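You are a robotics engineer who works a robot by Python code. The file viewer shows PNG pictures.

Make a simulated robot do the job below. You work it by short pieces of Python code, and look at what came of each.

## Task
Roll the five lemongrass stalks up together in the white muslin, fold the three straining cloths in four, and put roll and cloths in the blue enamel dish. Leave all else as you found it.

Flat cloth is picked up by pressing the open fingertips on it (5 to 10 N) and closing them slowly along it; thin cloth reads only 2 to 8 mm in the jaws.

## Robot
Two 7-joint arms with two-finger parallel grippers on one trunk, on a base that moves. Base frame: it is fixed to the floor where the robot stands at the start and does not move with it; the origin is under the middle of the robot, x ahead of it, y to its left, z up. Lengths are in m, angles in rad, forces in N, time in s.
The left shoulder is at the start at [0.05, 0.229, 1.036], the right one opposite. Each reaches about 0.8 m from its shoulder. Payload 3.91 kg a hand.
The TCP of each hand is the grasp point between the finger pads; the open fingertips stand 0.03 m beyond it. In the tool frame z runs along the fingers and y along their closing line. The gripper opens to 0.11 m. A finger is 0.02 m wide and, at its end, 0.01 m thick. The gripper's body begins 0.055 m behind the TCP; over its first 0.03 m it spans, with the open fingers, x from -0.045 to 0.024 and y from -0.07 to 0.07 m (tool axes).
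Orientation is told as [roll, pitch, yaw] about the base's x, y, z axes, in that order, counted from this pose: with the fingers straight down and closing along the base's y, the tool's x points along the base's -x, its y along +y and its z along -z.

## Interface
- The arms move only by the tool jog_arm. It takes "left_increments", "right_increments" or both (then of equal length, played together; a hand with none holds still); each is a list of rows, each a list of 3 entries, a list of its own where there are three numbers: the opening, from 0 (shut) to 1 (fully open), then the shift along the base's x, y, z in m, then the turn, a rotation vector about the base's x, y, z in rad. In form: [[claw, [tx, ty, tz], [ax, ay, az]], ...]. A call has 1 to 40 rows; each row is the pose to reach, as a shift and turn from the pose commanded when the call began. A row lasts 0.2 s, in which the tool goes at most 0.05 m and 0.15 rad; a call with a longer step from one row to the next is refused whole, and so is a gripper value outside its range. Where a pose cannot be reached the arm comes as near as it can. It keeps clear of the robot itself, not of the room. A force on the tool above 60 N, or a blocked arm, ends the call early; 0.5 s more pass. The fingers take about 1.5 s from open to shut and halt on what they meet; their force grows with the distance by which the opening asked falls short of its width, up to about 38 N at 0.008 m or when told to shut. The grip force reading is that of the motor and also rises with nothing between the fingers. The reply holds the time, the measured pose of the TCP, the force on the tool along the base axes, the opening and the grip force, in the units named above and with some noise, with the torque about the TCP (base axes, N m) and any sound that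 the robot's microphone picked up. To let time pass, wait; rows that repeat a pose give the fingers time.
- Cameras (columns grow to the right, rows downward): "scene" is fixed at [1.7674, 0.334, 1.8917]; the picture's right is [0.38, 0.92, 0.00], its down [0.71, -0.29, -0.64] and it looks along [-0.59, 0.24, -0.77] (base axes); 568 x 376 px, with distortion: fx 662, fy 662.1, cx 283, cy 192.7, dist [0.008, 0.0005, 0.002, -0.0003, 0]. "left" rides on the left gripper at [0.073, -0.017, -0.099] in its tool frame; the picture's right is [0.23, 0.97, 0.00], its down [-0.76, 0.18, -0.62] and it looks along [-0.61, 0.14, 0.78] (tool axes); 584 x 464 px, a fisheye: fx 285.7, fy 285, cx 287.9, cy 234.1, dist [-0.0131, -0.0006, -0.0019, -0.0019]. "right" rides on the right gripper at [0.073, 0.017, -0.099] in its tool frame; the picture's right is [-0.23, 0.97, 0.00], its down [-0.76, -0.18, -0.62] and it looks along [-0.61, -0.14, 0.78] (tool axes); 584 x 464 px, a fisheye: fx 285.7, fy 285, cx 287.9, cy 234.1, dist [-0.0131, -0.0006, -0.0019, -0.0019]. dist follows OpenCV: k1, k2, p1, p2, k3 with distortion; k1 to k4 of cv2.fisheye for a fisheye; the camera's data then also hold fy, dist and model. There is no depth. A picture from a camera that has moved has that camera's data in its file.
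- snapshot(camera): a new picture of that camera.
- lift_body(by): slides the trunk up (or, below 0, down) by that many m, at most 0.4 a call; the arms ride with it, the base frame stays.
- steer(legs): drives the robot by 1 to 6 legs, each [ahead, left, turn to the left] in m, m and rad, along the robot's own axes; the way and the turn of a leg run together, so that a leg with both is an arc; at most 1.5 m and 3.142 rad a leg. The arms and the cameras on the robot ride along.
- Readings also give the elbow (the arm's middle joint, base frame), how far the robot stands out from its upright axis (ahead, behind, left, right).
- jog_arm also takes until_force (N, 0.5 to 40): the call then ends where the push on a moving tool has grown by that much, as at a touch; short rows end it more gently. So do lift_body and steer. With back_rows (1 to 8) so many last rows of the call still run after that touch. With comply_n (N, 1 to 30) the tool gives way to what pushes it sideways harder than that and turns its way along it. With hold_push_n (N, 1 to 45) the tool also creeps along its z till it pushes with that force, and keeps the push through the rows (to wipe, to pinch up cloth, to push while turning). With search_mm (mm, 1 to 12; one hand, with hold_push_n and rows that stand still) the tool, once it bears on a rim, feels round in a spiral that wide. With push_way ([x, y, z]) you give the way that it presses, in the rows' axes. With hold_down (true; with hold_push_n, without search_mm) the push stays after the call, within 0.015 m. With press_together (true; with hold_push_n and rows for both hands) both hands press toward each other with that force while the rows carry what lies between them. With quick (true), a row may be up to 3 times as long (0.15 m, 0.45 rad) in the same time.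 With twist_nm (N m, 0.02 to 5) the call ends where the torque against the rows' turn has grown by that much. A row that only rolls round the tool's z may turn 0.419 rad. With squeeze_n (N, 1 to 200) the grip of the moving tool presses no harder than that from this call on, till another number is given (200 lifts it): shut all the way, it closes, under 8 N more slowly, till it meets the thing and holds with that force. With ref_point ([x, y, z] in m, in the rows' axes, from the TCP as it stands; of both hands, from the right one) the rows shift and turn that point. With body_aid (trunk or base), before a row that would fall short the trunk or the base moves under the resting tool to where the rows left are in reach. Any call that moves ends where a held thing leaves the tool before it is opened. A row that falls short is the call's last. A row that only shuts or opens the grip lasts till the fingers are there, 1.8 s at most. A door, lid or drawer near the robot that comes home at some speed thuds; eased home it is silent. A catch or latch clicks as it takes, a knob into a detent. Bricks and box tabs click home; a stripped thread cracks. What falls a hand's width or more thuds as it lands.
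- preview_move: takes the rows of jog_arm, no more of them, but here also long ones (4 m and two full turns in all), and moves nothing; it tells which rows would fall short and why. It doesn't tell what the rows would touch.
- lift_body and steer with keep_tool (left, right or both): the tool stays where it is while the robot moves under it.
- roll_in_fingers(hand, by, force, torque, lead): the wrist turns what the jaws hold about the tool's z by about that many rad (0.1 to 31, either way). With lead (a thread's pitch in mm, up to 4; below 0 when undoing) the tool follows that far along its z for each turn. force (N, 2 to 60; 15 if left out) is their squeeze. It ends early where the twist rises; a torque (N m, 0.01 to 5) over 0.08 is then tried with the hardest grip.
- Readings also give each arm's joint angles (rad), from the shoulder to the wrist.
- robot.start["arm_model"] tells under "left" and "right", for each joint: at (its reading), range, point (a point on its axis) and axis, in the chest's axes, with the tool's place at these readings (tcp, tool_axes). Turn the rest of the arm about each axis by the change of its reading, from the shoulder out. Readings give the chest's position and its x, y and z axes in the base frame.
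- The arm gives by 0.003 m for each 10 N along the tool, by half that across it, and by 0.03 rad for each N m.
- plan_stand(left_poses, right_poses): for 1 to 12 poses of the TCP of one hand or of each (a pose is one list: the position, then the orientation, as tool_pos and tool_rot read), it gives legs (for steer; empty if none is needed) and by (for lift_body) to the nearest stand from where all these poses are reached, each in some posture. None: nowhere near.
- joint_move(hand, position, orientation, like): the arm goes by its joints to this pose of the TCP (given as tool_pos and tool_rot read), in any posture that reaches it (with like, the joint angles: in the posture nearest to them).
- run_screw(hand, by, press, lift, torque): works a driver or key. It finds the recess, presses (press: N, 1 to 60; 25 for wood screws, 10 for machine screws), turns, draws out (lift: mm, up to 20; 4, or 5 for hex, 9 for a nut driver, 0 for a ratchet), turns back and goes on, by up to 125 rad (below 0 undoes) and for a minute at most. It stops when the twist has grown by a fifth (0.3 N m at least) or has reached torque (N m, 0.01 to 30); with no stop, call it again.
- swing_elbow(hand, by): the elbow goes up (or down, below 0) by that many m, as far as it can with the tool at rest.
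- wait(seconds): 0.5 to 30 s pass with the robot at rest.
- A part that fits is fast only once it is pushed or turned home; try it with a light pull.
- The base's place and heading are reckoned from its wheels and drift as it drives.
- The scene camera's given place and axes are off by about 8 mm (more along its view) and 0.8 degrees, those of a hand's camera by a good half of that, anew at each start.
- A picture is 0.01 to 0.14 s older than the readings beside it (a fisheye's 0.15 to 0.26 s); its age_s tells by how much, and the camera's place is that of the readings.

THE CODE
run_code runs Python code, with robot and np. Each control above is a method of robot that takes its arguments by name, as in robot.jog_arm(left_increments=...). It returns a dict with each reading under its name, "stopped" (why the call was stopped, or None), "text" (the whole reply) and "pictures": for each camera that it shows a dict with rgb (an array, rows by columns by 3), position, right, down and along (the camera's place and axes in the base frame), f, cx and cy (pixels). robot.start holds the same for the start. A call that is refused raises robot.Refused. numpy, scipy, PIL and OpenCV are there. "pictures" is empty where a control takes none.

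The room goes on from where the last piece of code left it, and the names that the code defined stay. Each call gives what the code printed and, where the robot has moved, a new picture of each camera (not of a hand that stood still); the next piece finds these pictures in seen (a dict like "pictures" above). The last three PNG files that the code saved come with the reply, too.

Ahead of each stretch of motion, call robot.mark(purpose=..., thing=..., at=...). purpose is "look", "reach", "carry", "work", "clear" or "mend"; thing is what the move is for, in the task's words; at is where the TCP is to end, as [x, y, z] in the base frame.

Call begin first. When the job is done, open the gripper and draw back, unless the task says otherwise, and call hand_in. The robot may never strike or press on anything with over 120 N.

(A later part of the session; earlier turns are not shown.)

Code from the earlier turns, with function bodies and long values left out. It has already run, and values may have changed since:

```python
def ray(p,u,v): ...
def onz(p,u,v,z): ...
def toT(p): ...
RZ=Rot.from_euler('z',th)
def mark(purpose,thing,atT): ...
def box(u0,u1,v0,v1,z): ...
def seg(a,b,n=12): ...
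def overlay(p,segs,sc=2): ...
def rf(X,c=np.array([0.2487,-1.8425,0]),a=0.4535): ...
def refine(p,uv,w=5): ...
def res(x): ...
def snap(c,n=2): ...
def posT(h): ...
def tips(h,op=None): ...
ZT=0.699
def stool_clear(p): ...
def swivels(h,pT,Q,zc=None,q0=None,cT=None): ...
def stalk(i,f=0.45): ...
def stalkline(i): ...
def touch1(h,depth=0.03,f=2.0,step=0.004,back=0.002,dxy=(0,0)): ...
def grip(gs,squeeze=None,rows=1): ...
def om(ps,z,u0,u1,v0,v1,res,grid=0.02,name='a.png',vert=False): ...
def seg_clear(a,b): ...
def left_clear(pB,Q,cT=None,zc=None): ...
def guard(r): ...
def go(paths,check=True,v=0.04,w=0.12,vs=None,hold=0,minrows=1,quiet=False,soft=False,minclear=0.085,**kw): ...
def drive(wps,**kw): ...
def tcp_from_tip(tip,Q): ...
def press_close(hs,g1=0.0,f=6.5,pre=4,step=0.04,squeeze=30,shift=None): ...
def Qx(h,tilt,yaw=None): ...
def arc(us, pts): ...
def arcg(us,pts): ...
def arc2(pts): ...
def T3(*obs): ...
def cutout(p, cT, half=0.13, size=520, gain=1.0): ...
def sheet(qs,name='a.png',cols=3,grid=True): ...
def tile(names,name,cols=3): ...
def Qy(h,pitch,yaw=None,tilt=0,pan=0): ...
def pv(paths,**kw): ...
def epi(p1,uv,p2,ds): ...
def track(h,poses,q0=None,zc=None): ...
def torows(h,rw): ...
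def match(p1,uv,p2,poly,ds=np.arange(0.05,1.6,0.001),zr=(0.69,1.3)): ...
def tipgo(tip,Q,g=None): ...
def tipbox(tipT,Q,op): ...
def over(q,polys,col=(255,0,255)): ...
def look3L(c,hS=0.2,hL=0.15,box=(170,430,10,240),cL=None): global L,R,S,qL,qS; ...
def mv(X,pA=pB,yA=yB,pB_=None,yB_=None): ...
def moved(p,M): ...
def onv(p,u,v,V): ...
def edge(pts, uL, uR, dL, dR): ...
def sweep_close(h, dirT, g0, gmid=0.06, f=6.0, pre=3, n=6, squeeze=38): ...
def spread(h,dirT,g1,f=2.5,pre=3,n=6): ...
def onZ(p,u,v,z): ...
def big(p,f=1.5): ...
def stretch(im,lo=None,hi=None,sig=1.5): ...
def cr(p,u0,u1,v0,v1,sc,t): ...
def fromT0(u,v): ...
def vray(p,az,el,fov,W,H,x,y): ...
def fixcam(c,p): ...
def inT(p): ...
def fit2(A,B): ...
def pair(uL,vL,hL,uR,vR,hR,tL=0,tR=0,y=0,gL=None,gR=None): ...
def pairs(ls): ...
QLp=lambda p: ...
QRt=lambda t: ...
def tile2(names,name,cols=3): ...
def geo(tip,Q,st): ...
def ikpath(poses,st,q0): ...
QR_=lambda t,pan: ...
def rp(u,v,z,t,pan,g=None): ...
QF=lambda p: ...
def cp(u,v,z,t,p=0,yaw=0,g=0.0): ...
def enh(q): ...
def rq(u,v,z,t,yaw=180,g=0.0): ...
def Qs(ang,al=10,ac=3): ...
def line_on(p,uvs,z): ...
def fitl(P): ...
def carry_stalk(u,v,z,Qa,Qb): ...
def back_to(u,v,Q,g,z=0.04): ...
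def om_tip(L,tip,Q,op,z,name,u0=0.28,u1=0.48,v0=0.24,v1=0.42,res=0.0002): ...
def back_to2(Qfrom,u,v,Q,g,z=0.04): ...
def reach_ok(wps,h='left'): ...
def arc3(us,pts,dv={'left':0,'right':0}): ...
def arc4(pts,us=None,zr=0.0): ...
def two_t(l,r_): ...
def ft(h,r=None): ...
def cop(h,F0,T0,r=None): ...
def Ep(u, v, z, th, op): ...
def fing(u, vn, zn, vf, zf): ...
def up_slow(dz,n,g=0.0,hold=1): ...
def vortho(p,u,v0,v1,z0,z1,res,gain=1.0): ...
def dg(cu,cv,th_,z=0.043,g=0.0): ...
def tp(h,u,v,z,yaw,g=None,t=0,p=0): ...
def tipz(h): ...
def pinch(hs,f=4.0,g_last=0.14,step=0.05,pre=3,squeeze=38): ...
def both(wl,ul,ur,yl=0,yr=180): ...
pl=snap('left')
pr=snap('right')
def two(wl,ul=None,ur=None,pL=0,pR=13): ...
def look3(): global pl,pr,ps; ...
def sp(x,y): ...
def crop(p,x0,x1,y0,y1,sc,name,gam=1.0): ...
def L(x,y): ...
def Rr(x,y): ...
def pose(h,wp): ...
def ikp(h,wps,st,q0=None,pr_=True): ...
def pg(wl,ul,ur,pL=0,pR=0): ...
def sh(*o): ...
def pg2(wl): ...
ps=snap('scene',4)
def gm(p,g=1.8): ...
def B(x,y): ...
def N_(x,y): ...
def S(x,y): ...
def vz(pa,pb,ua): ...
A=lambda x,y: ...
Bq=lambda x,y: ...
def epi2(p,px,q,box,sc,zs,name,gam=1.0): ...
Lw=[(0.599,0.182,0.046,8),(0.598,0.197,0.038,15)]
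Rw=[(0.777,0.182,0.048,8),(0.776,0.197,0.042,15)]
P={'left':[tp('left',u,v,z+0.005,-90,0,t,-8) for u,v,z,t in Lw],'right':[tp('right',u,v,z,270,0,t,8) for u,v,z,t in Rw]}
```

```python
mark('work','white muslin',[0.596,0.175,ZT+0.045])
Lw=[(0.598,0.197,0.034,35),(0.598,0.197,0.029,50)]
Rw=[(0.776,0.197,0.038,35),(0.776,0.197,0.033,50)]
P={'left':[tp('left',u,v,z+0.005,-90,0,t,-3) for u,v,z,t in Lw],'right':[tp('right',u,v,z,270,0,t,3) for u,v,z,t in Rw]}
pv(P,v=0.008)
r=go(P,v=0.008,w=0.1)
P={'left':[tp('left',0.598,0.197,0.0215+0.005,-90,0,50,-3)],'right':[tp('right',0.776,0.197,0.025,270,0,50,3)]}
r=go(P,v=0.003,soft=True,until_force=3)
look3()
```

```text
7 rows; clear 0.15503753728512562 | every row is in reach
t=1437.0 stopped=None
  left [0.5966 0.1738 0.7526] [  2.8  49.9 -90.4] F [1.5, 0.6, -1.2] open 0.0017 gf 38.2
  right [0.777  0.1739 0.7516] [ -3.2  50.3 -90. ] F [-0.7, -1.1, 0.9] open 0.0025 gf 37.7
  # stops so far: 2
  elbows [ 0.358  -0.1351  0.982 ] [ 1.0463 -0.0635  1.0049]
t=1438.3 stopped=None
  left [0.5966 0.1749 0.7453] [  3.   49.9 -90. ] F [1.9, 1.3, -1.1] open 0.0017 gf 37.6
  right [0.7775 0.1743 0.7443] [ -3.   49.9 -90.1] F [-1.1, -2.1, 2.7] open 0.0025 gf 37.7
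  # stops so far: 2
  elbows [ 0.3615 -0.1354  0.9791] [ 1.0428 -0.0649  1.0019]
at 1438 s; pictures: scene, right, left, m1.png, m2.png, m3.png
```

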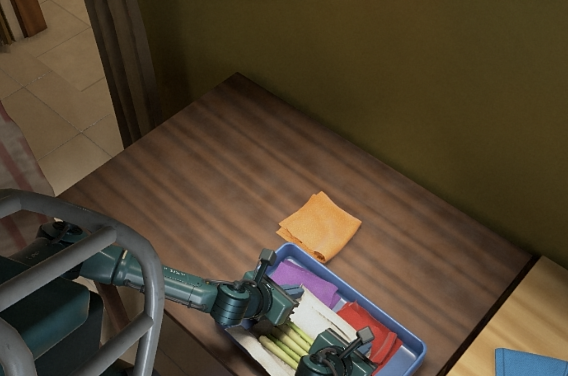

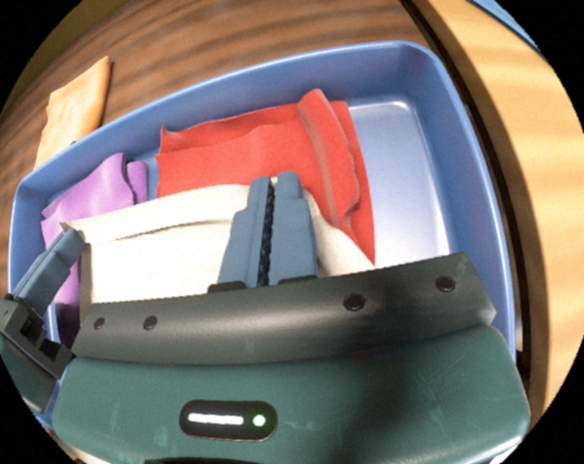

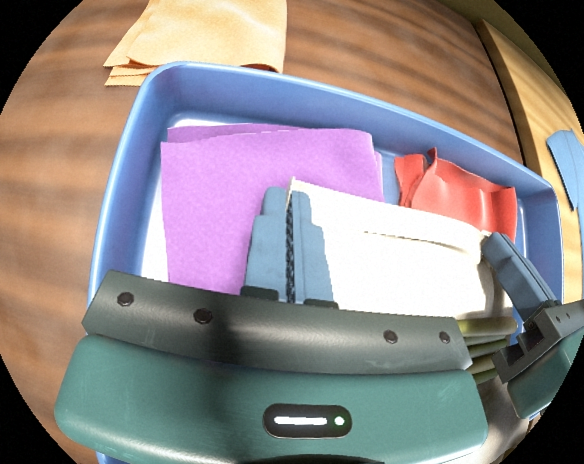

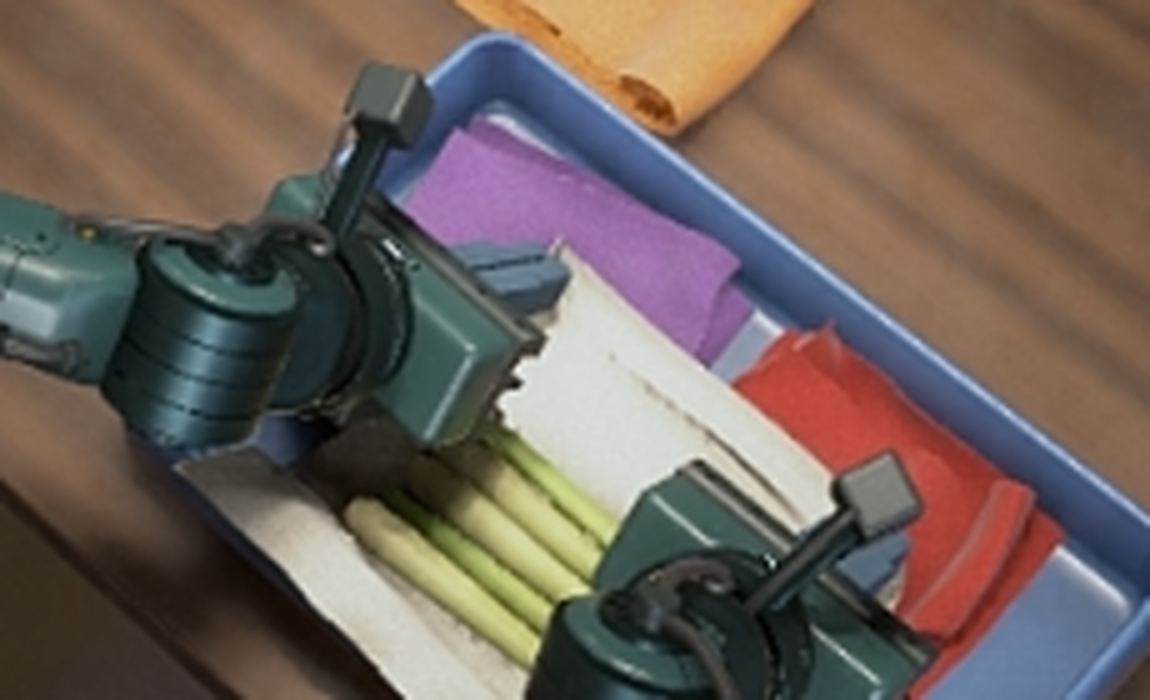

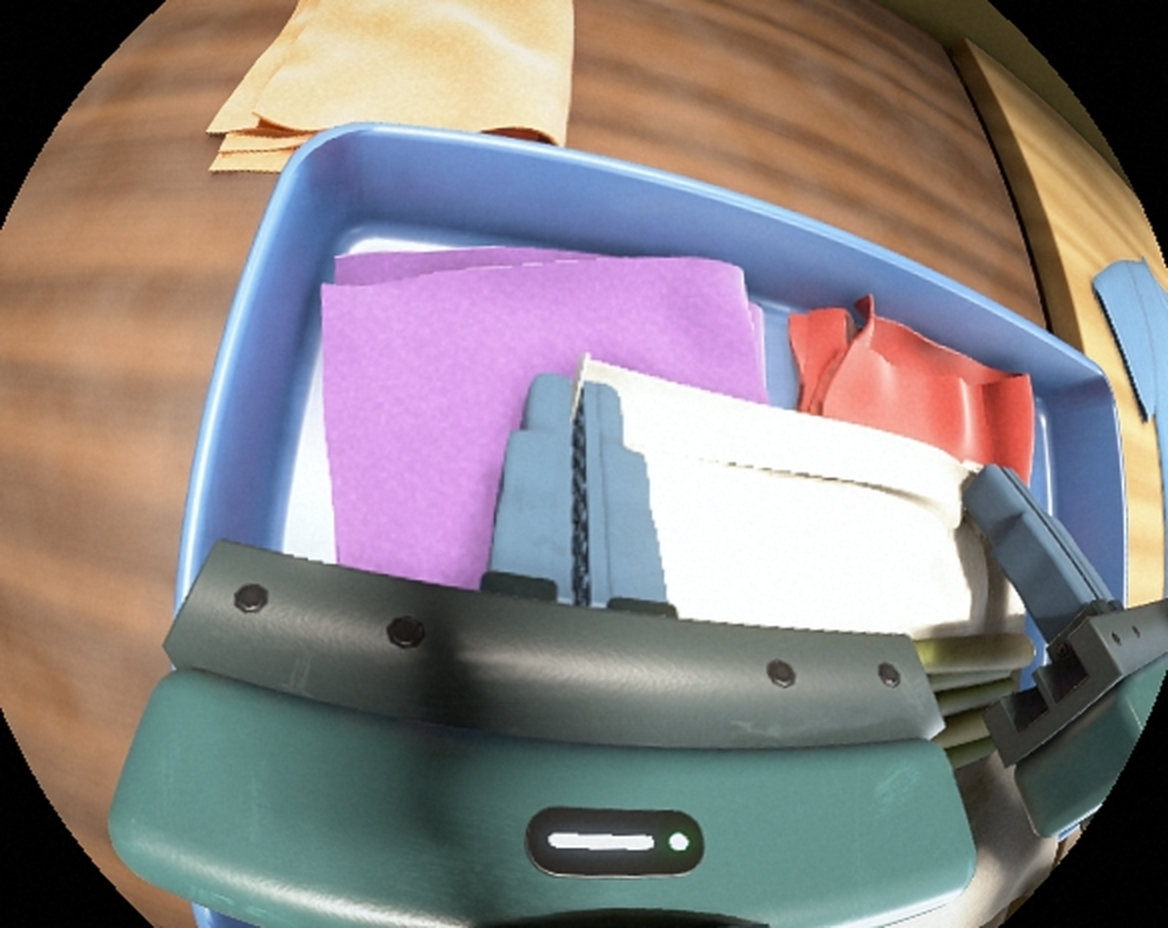

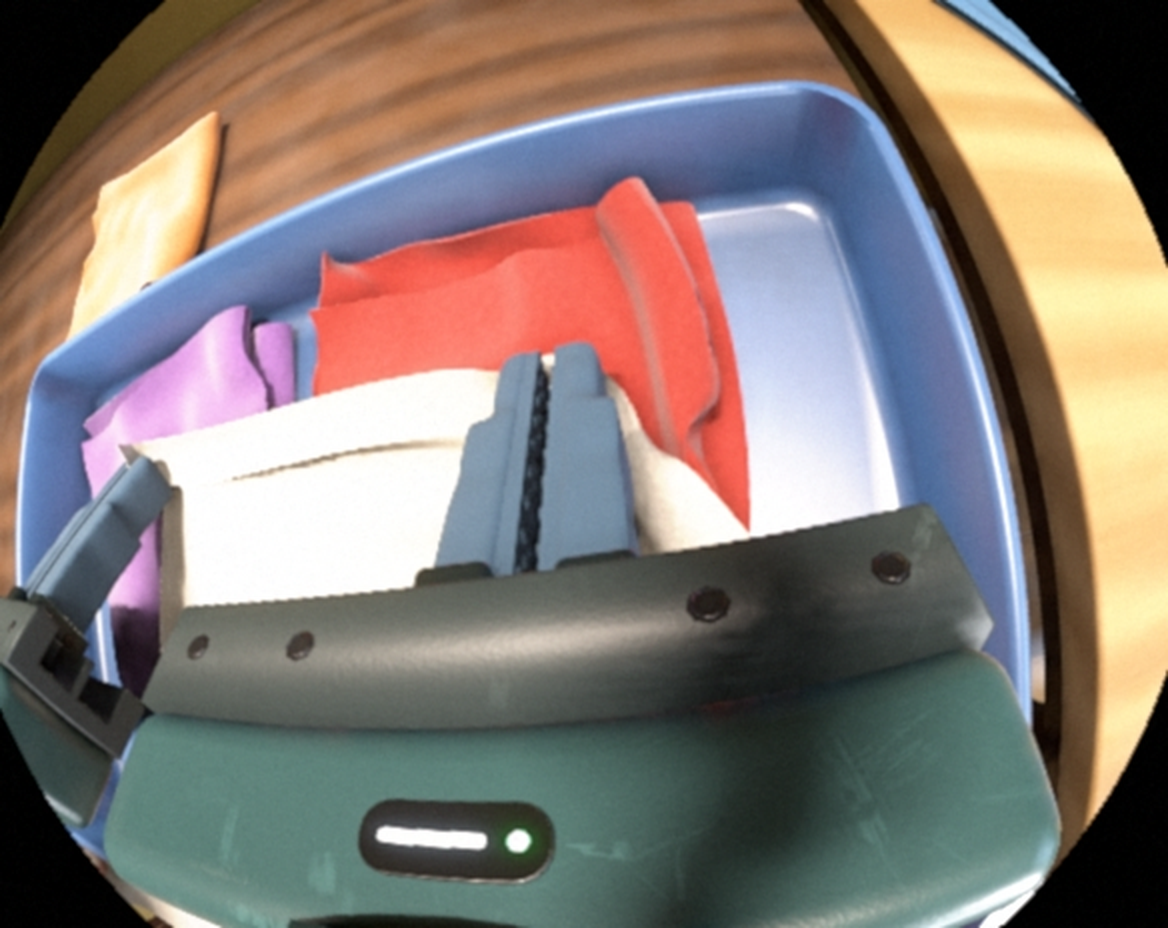

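```python
mark('clear','white muslin',[0.597,0.15,ZT+0.07])
r=grip({'left':0.1,'right':0.12},squeeze=200,rows=2)
P={'left':[tp('left',0.598,0.18,0.045,-90,0.1,50,-3),tp('left',0.598,0.165,0.075,-90,0.15,50,-3)],'right':[tp('right',0.776,0.18,0.043,270,0.12,50,3),tp('right',0.78,0.165,0.072,270,0.15,50,3)]}
r=go(P,v=0.015,quiet=True)
mark('reach','white muslin',[0.597,-0.025,ZT+0.10])
P={'left':[tp('left',0.598,0.12,0.105,-65,0.25,53,0),tp('left',0.598,0.05,0.11,-25,0.35,58,3),tp('left',0.598,0.0,0.09,0,0.42,65,5)],
   'right':[tp('right',0.79,0.12,0.10,245,0.25,53,0),tp('right',0.805,0.05,0.105,205,0.35,58,0),tp('right',0.815,0.0,0.085,180,0.42,65,0)]}
pv(P,v=0.03)
r=go(P,v=0.03)
look3()
```

```text
t=1443.8 stopped=None
  left [0.5953 0.1747 0.745 ] [  3.   49.9 -89.8] F [-0.2, 0.1, -0.9] open 0.0112 gf 0.2
  right [0.7784 0.1737 0.7433] [ -3.   50.  -90.2] F [0.6, -0.3, 0.7] open 0.0129 gf 0.1
  # stops so far: 2
15 rows; clear 0.10894752369025378 | every row is in reach
t=1450.1 stopped=None
  left [ 0.6006 -0.0278  0.8026] [65.4  2.3  4.4] F [-0.2, 0.3, -1.2] open 0.0451 gf 0.1
  right [ 0.8151 -0.027   0.7976] [ -64.9   -0.  -179.9] F [1.1, -0.1, 0.4] open 0.0448 gf 0.1
  # stops so far: 2
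  elbows [ 0.341  -0.3094  0.9269] [ 1.1174 -0.2111  0.918 ]
at 1450 s; pictures: scene, right, left, m1.png, m2.png, m3.png
```

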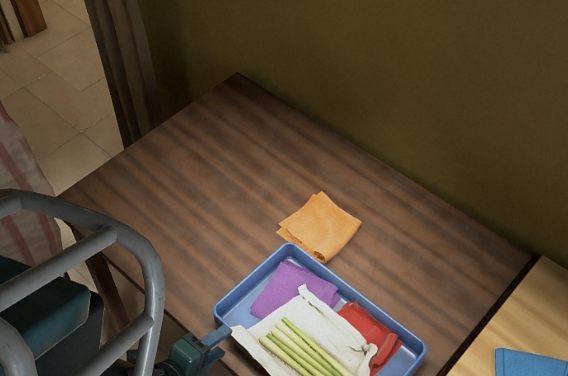

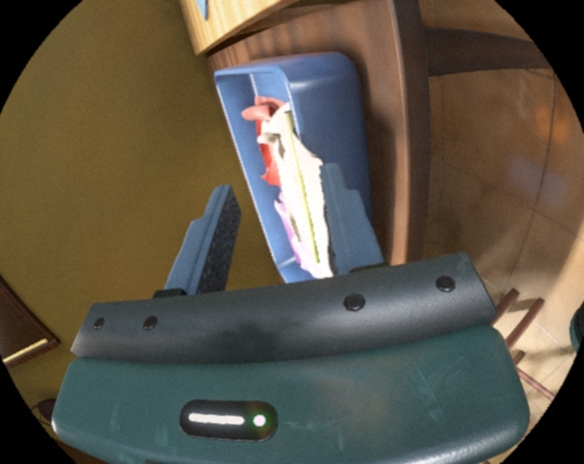

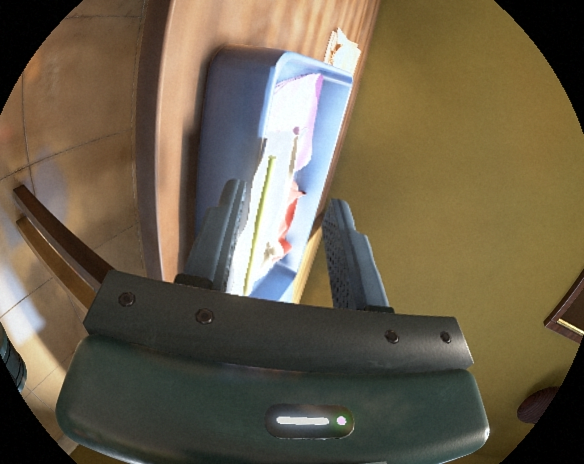

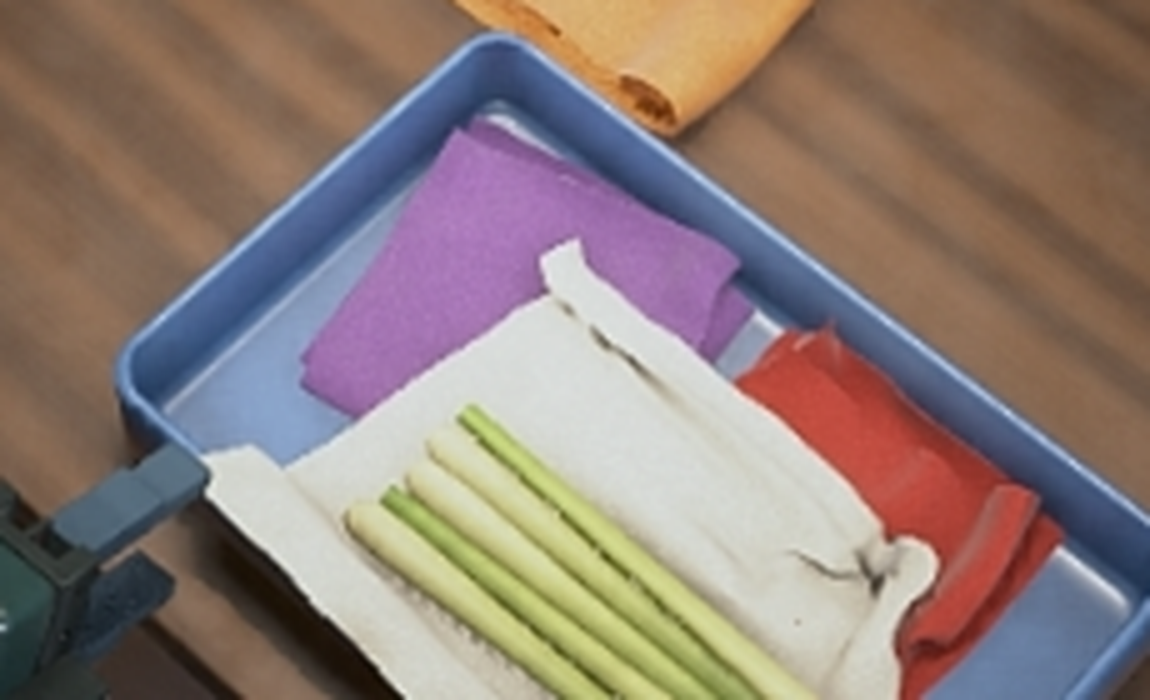

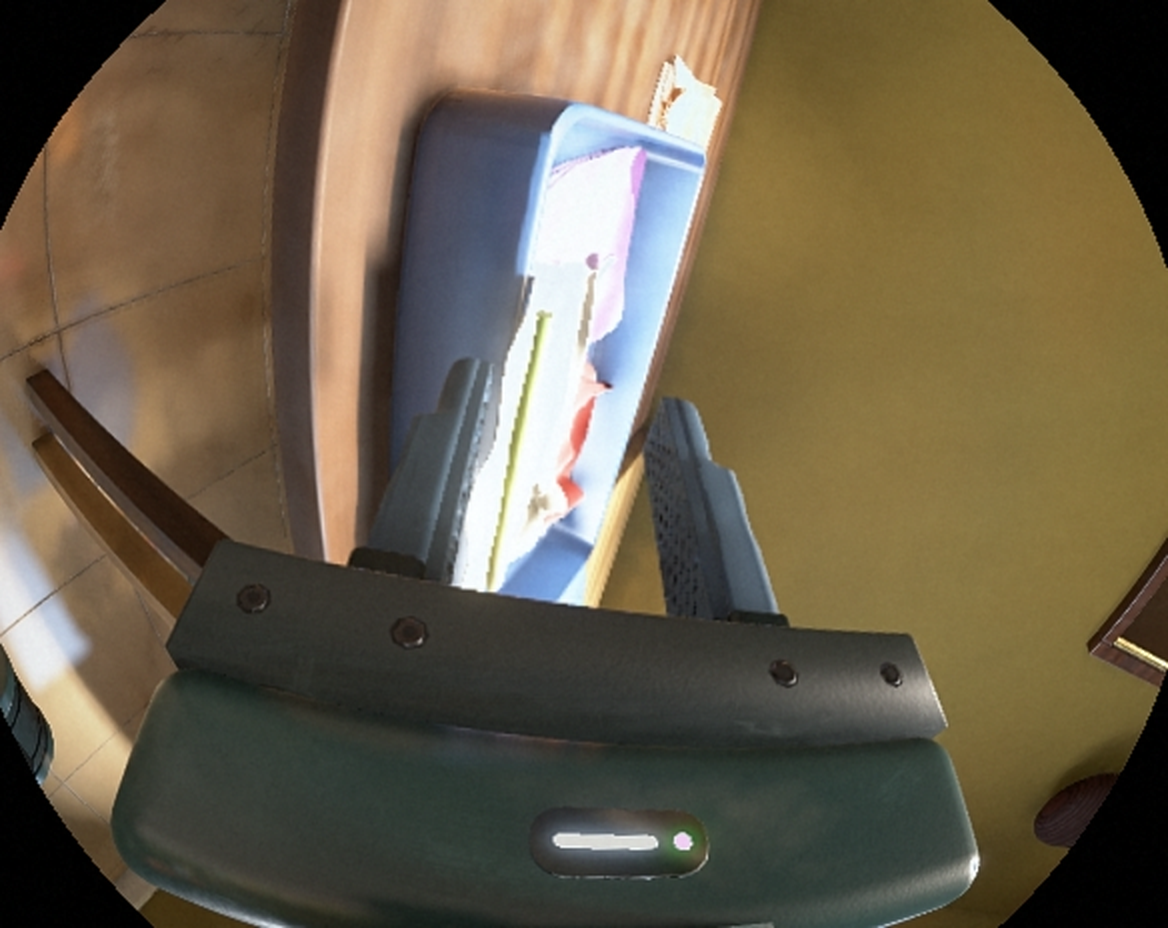

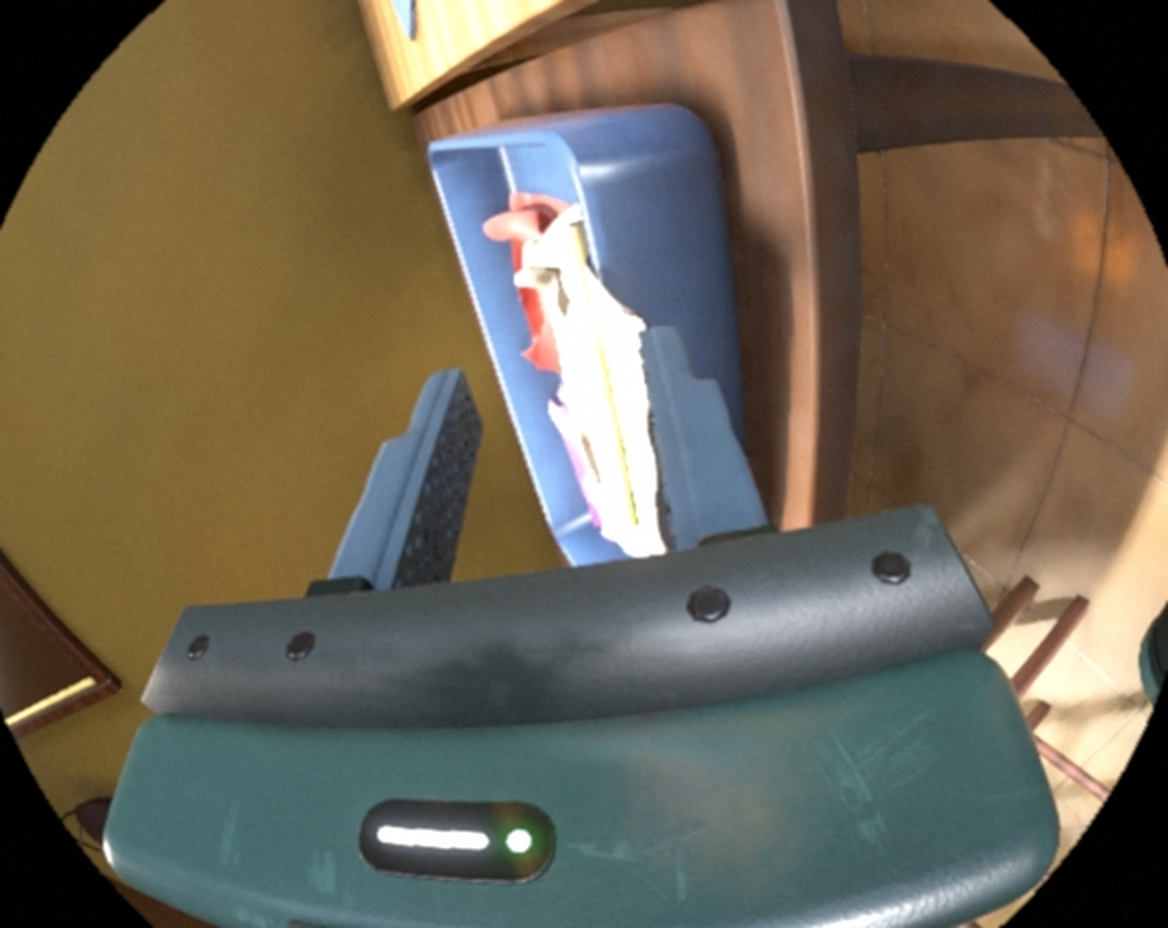

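```python
pl1,pr1,ps1=pl,pr,ps
crop(gm(pl,2.0),205,325,95,255,7,'a.png')
crop(gm(pr,2.0),235,365,80,240,7,'b.png')
om([ps],ZT+0.058,0.55,0.87,0.0,0.24,0.0003,0.02,'c.png',True)
```

```text
at 1450 s; pictures: a.png, b.png, c.png
```

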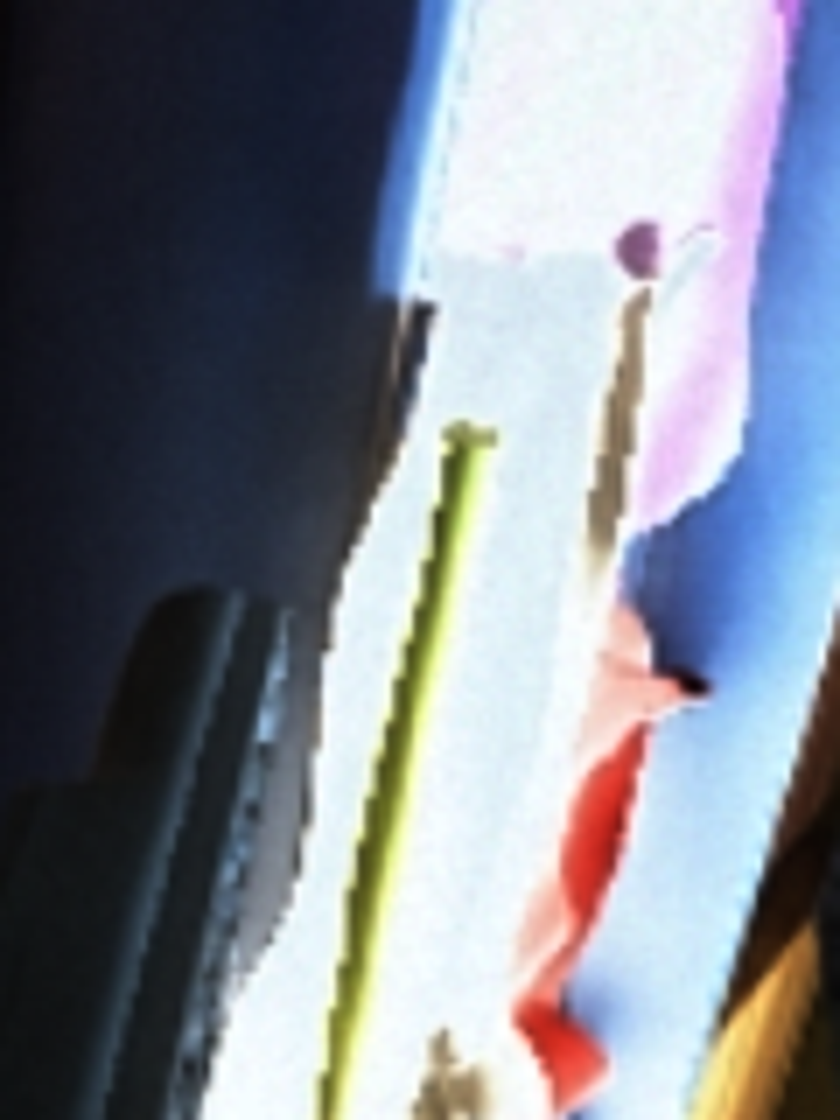

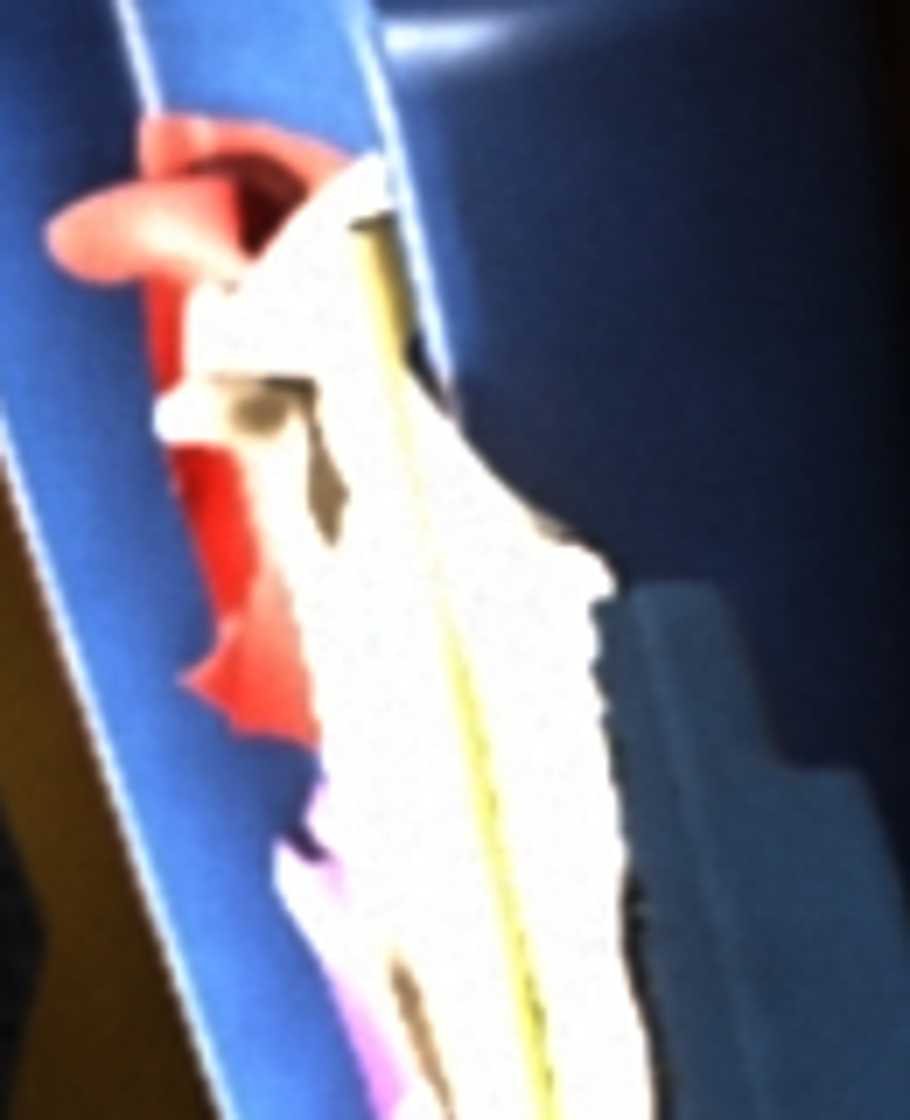

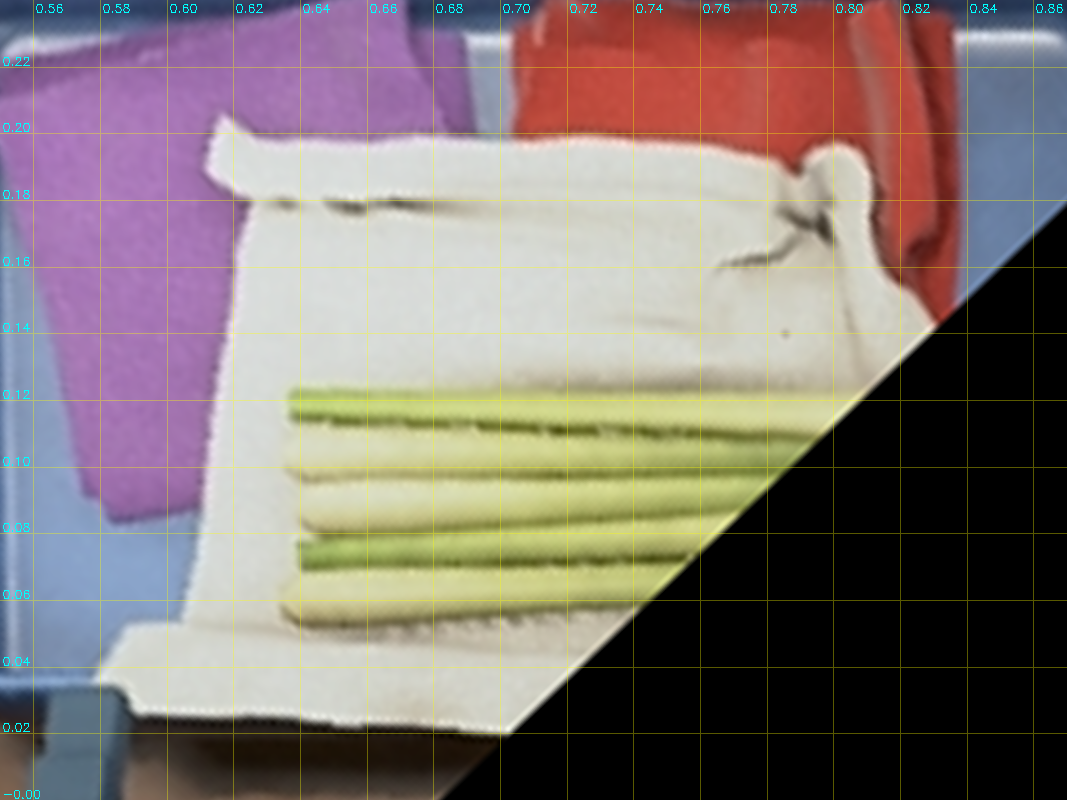

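```python
print('L corner',sh((pl1,267,137.7),(ps1,225.2,329.0)))
for z in (0.045,0.05,0.055,0.06,0.065):
    print(z,toT(onz(pl1,267,137.7,ZT+z)).round(4),toT(onz(pr1,322.4,163.8,ZT+z)).round(4),toT(onz(pr1,310.3,152.5,ZT+z)).round(4))
P={'left':[tp('left',0.596,0.008,0.058,0,0.42,65,5)],'right':[tp('right',0.816,0.006,0.05,180,0.46,65,0)]}
pv(P,v=0.015)
r=go(P,v=0.015)
look3()
crop(gm(pl,1.5),195,365,85,255,6,'m2.png')
crop(gm(pr,1.5),205,375,80,250,6,'m3.png')
```

```text
L corner (array([0.5737, 0.0276]), 0.0588, array([0.0018, 0.0018]))
0.045 [0.581  0.0607 0.744 ] [0.8067 0.0236 0.744 ] [0.8103 0.0384 0.744 ]
0.05 [0.578  0.0497 0.749 ] [0.8121 0.0136 0.749 ] [0.8155 0.0274 0.749 ]
0.055 [0.5751 0.0387 0.754 ] [0.8175 0.0035 0.754 ] [0.8206 0.0164 0.754 ]
0.06 [0.5721 0.0277 0.759 ] [ 0.823  -0.0065  0.759 ] [0.8258 0.0054 0.759 ]
0.065 [0.5691 0.0167 0.764 ] [ 0.8284 -0.0165  0.764 ] [ 0.831  -0.0057  0.764 ]
4 rows; clear 0.14001011349544615 | every row is in reach
t=1451.4 stopped=None
  left [ 0.5989 -0.0181  0.7698] [65.   2.1  4.4] F [-0.1, 0.3, -1.2] open 0.0451 gf 0.0
  right [ 0.816  -0.0215  0.7612] [ -65.3    0.3 -179.9] F [0.8, 0.0, 0.7] open 0.0507 gf 0.0
  # stops so far: 2
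  elbows [ 0.3477 -0.3066  0.922 ] [ 1.1115 -0.2157  0.9129]
at 1451 s; pictures: scene, right, left, m1.png, m2.png, m3.png
```

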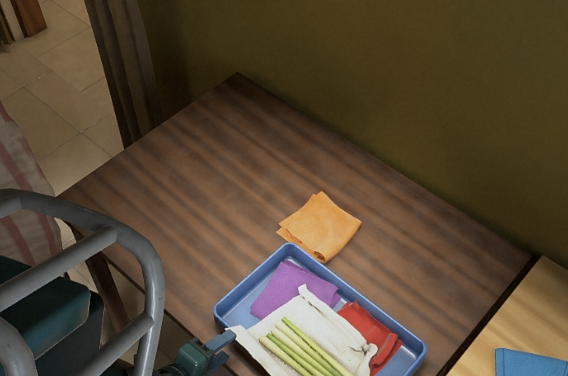

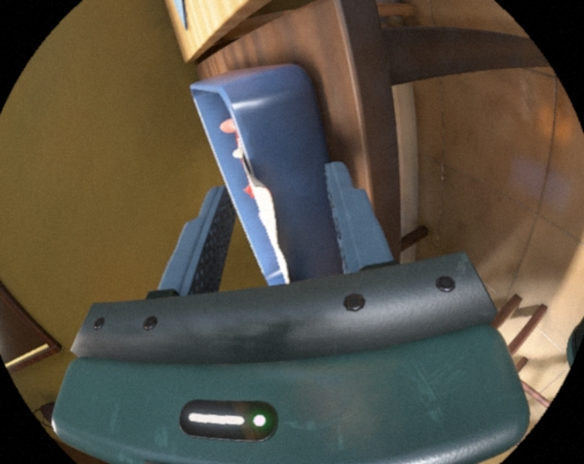

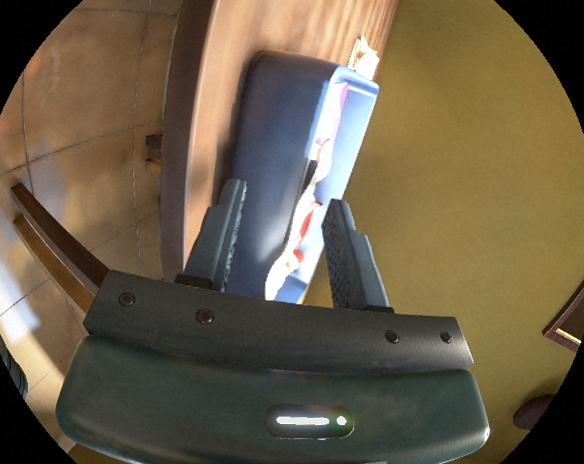

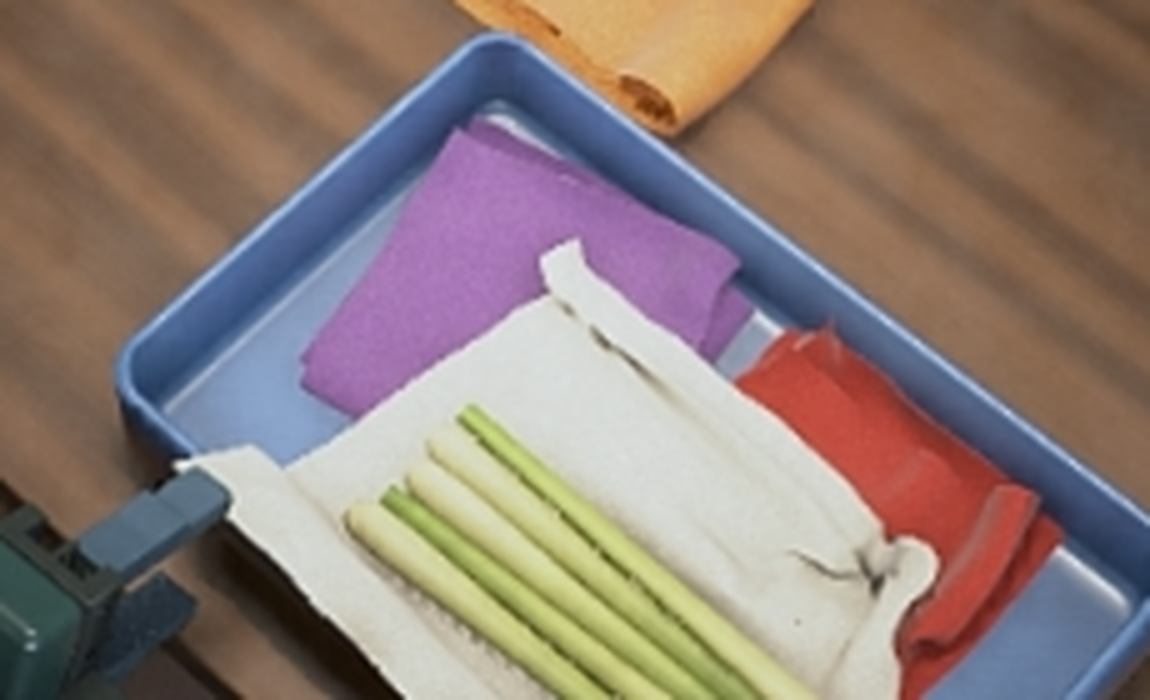

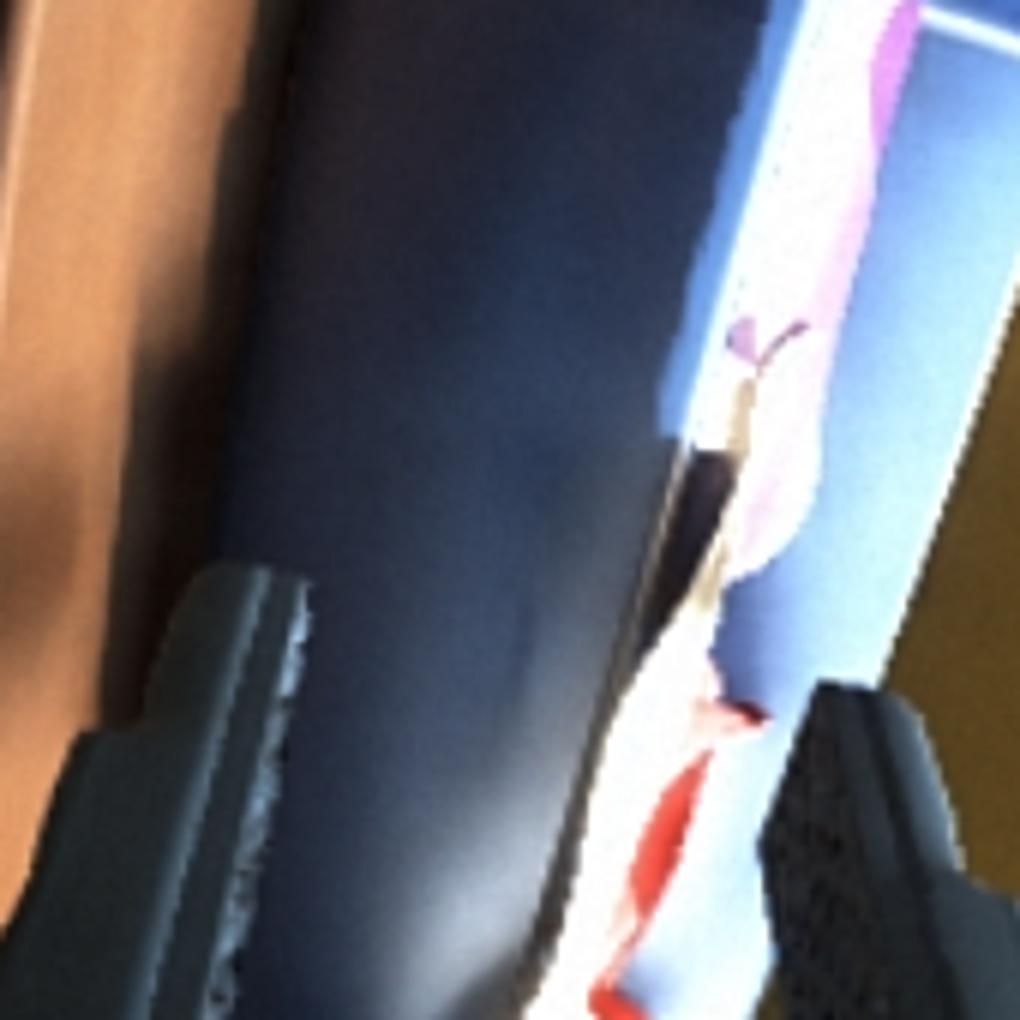

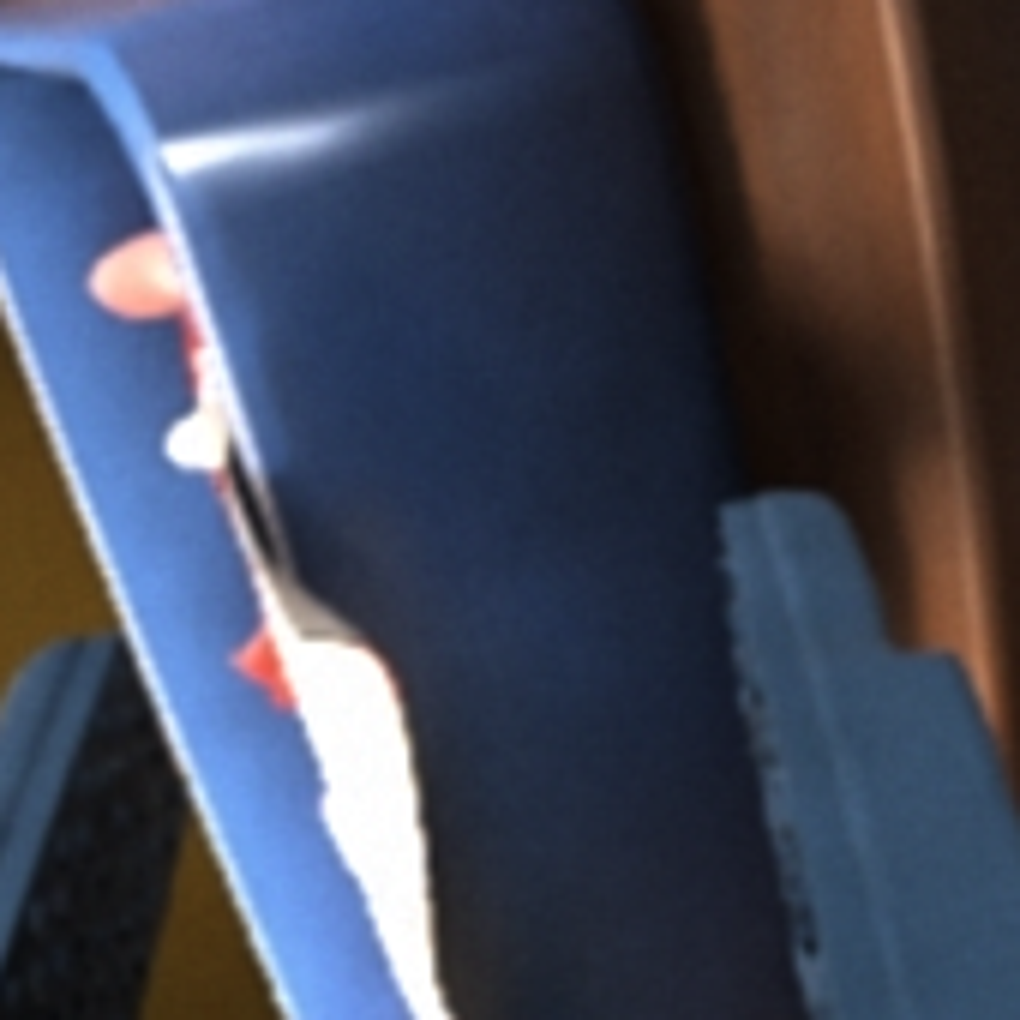

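```python
Lp=lambda x,y:(pl,195+x/6-0.5,85+y/6-0.5)
Rp=lambda x,y:(pr,205+x/6-0.5,80+y/6-0.5)
L1=lambda x,y:(pl1,205+x/7-0.5,95+y/7-0.5)
R1=lambda x,y:(pr1,235+x/7-0.5,80+y/7-0.5)
print('L corner',sh(Lp(740,456),L1(438,303)),sh(Lp(740,456),L1(438,303),(ps,225.0,329.0)))
print('R corner',sh(Rp(303,640),R1(532,512)),sh(Rp(303,640),R1(545,537)),sh(Rp(370,648),R1(580,547)),sh(Rp(400,690),R1(615,585)))
print('R side at rim',sh(Rp(228,450),R1(405,360)))
# hem line height at given v in the left view
for x,y in [(740,456),(700,580),(640,665),(605,740),(580,870)]:
    o,d=ray(*Lp(x,y)); o=toT(o); d=RZ.inv().apply(d)
    print((x,y),[ (o+d*(v-o[1])/d[1]-[0,0,ZT]).round(4) for v in (0.022,0.028)])
for x,y in [(303,640),(370,648),(400,690),(420,820),(445,1000)]:
    o,d=ray(*Rp(x,y)); o=toT(o); d=RZ.inv().apply(d)
    print((x,y),[ (o+d*(v-o[1])/d[1]-[0,0,ZT]).round(4) for v in (0.012,0.02)])
```

```text
L corner (array([0.5668, 0.0106]), 0.068, array([0.0006, 0.0006])) (array([0.5729, 0.0269]), 0.0615, array([0.0031, 0.0015, 0.0032]))
R corner (array([0.8245, 0.0053]), 0.0596, array([0.0011, 0.0011])) (array([0.8233, 0.0052]), 0.0593, array([0., 0.])) (array([0.8166, 0.0133]), 0.0524, array([0.0007, 0.0007])) (array([0.8142, 0.0087]), 0.052, array([0.0009, 0.0009]))
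R side at rim (array([0.8298, 0.0369]), 0.0547, array([0.0001, 0.0001]))
(740, 456) [array([0.5696, 0.022 , 0.0654]), array([0.5714, 0.028 , 0.0639])]
(700, 580) [array([0.5821, 0.022 , 0.0649]), array([0.5844, 0.028 , 0.0634])]
(640, 665) [array([0.5923, 0.022 , 0.0615]), array([0.5951, 0.028 , 0.0599])]
(605, 740) [array([0.6011, 0.022 , 0.06  ]), array([0.6043, 0.028 , 0.0584])]
(580, 870) [array([0.616, 0.022, 0.061]), array([0.6197, 0.028 , 0.0594])]
(303, 640) [array([0.8198, 0.012 , 0.058 ]), array([0.8157, 0.02  , 0.0565])]
(370, 648) [array([0.8165, 0.012 , 0.0525]), array([0.8122, 0.02  , 0.0507])]
(400, 690) [array([0.8113, 0.012 , 0.051 ]), array([0.8066, 0.02  , 0.0491])]
(420, 820) [array([0.7973, 0.012 , 0.0527]), array([0.7918, 0.02  , 0.0509])]
(445, 1000) [array([0.7758, 0.012 , 0.0557]), array([0.769 , 0.02  , 0.0541])]
at 1451 s; pictures: none, as the robot has not moved
```

```python
mark('reach','white muslin',[0.589,0.005,ZT+0.077])
P={'left':[tp('left',0.588,0.018,0.064,0,0.33,65,5),tp('left',0.587,0.032,0.0655,0,0.22,65,5)],'right':[tp('right',0.813,0.012,0.052,180,0.35,65,0),tp('right',0.812,0.021,0.054,180,0.22,65,0)]}
r=go(P,v=0.006,soft=True)
pl2,pr2=pl,pr
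look3()
crop(gm(pl,1.5),225,365,105,255,7,'m2.png')
crop(gm(pr,1.5),205,345,100,250,7,'m3.png')
```

```text
t=1453.1 stopped=None
  left [0.5892 0.0047 0.7773] [64.9  2.2  4.8] F [-0.3, 0.0, -1.2] open 0.0232 gf 0.1
  right [ 0.812  -0.0053  0.7655] [ -64.7   -0.2 -179.9] F [0.8, -0.1, 0.1] open 0.0238 gf 0.1
  # stops so far: 2
  elbows [ 0.3437 -0.2952  0.9249] [ 1.1087 -0.2074  0.9151]
at 1453 s; pictures: scene, right, left, m1.png, m2.png, m3.png
```

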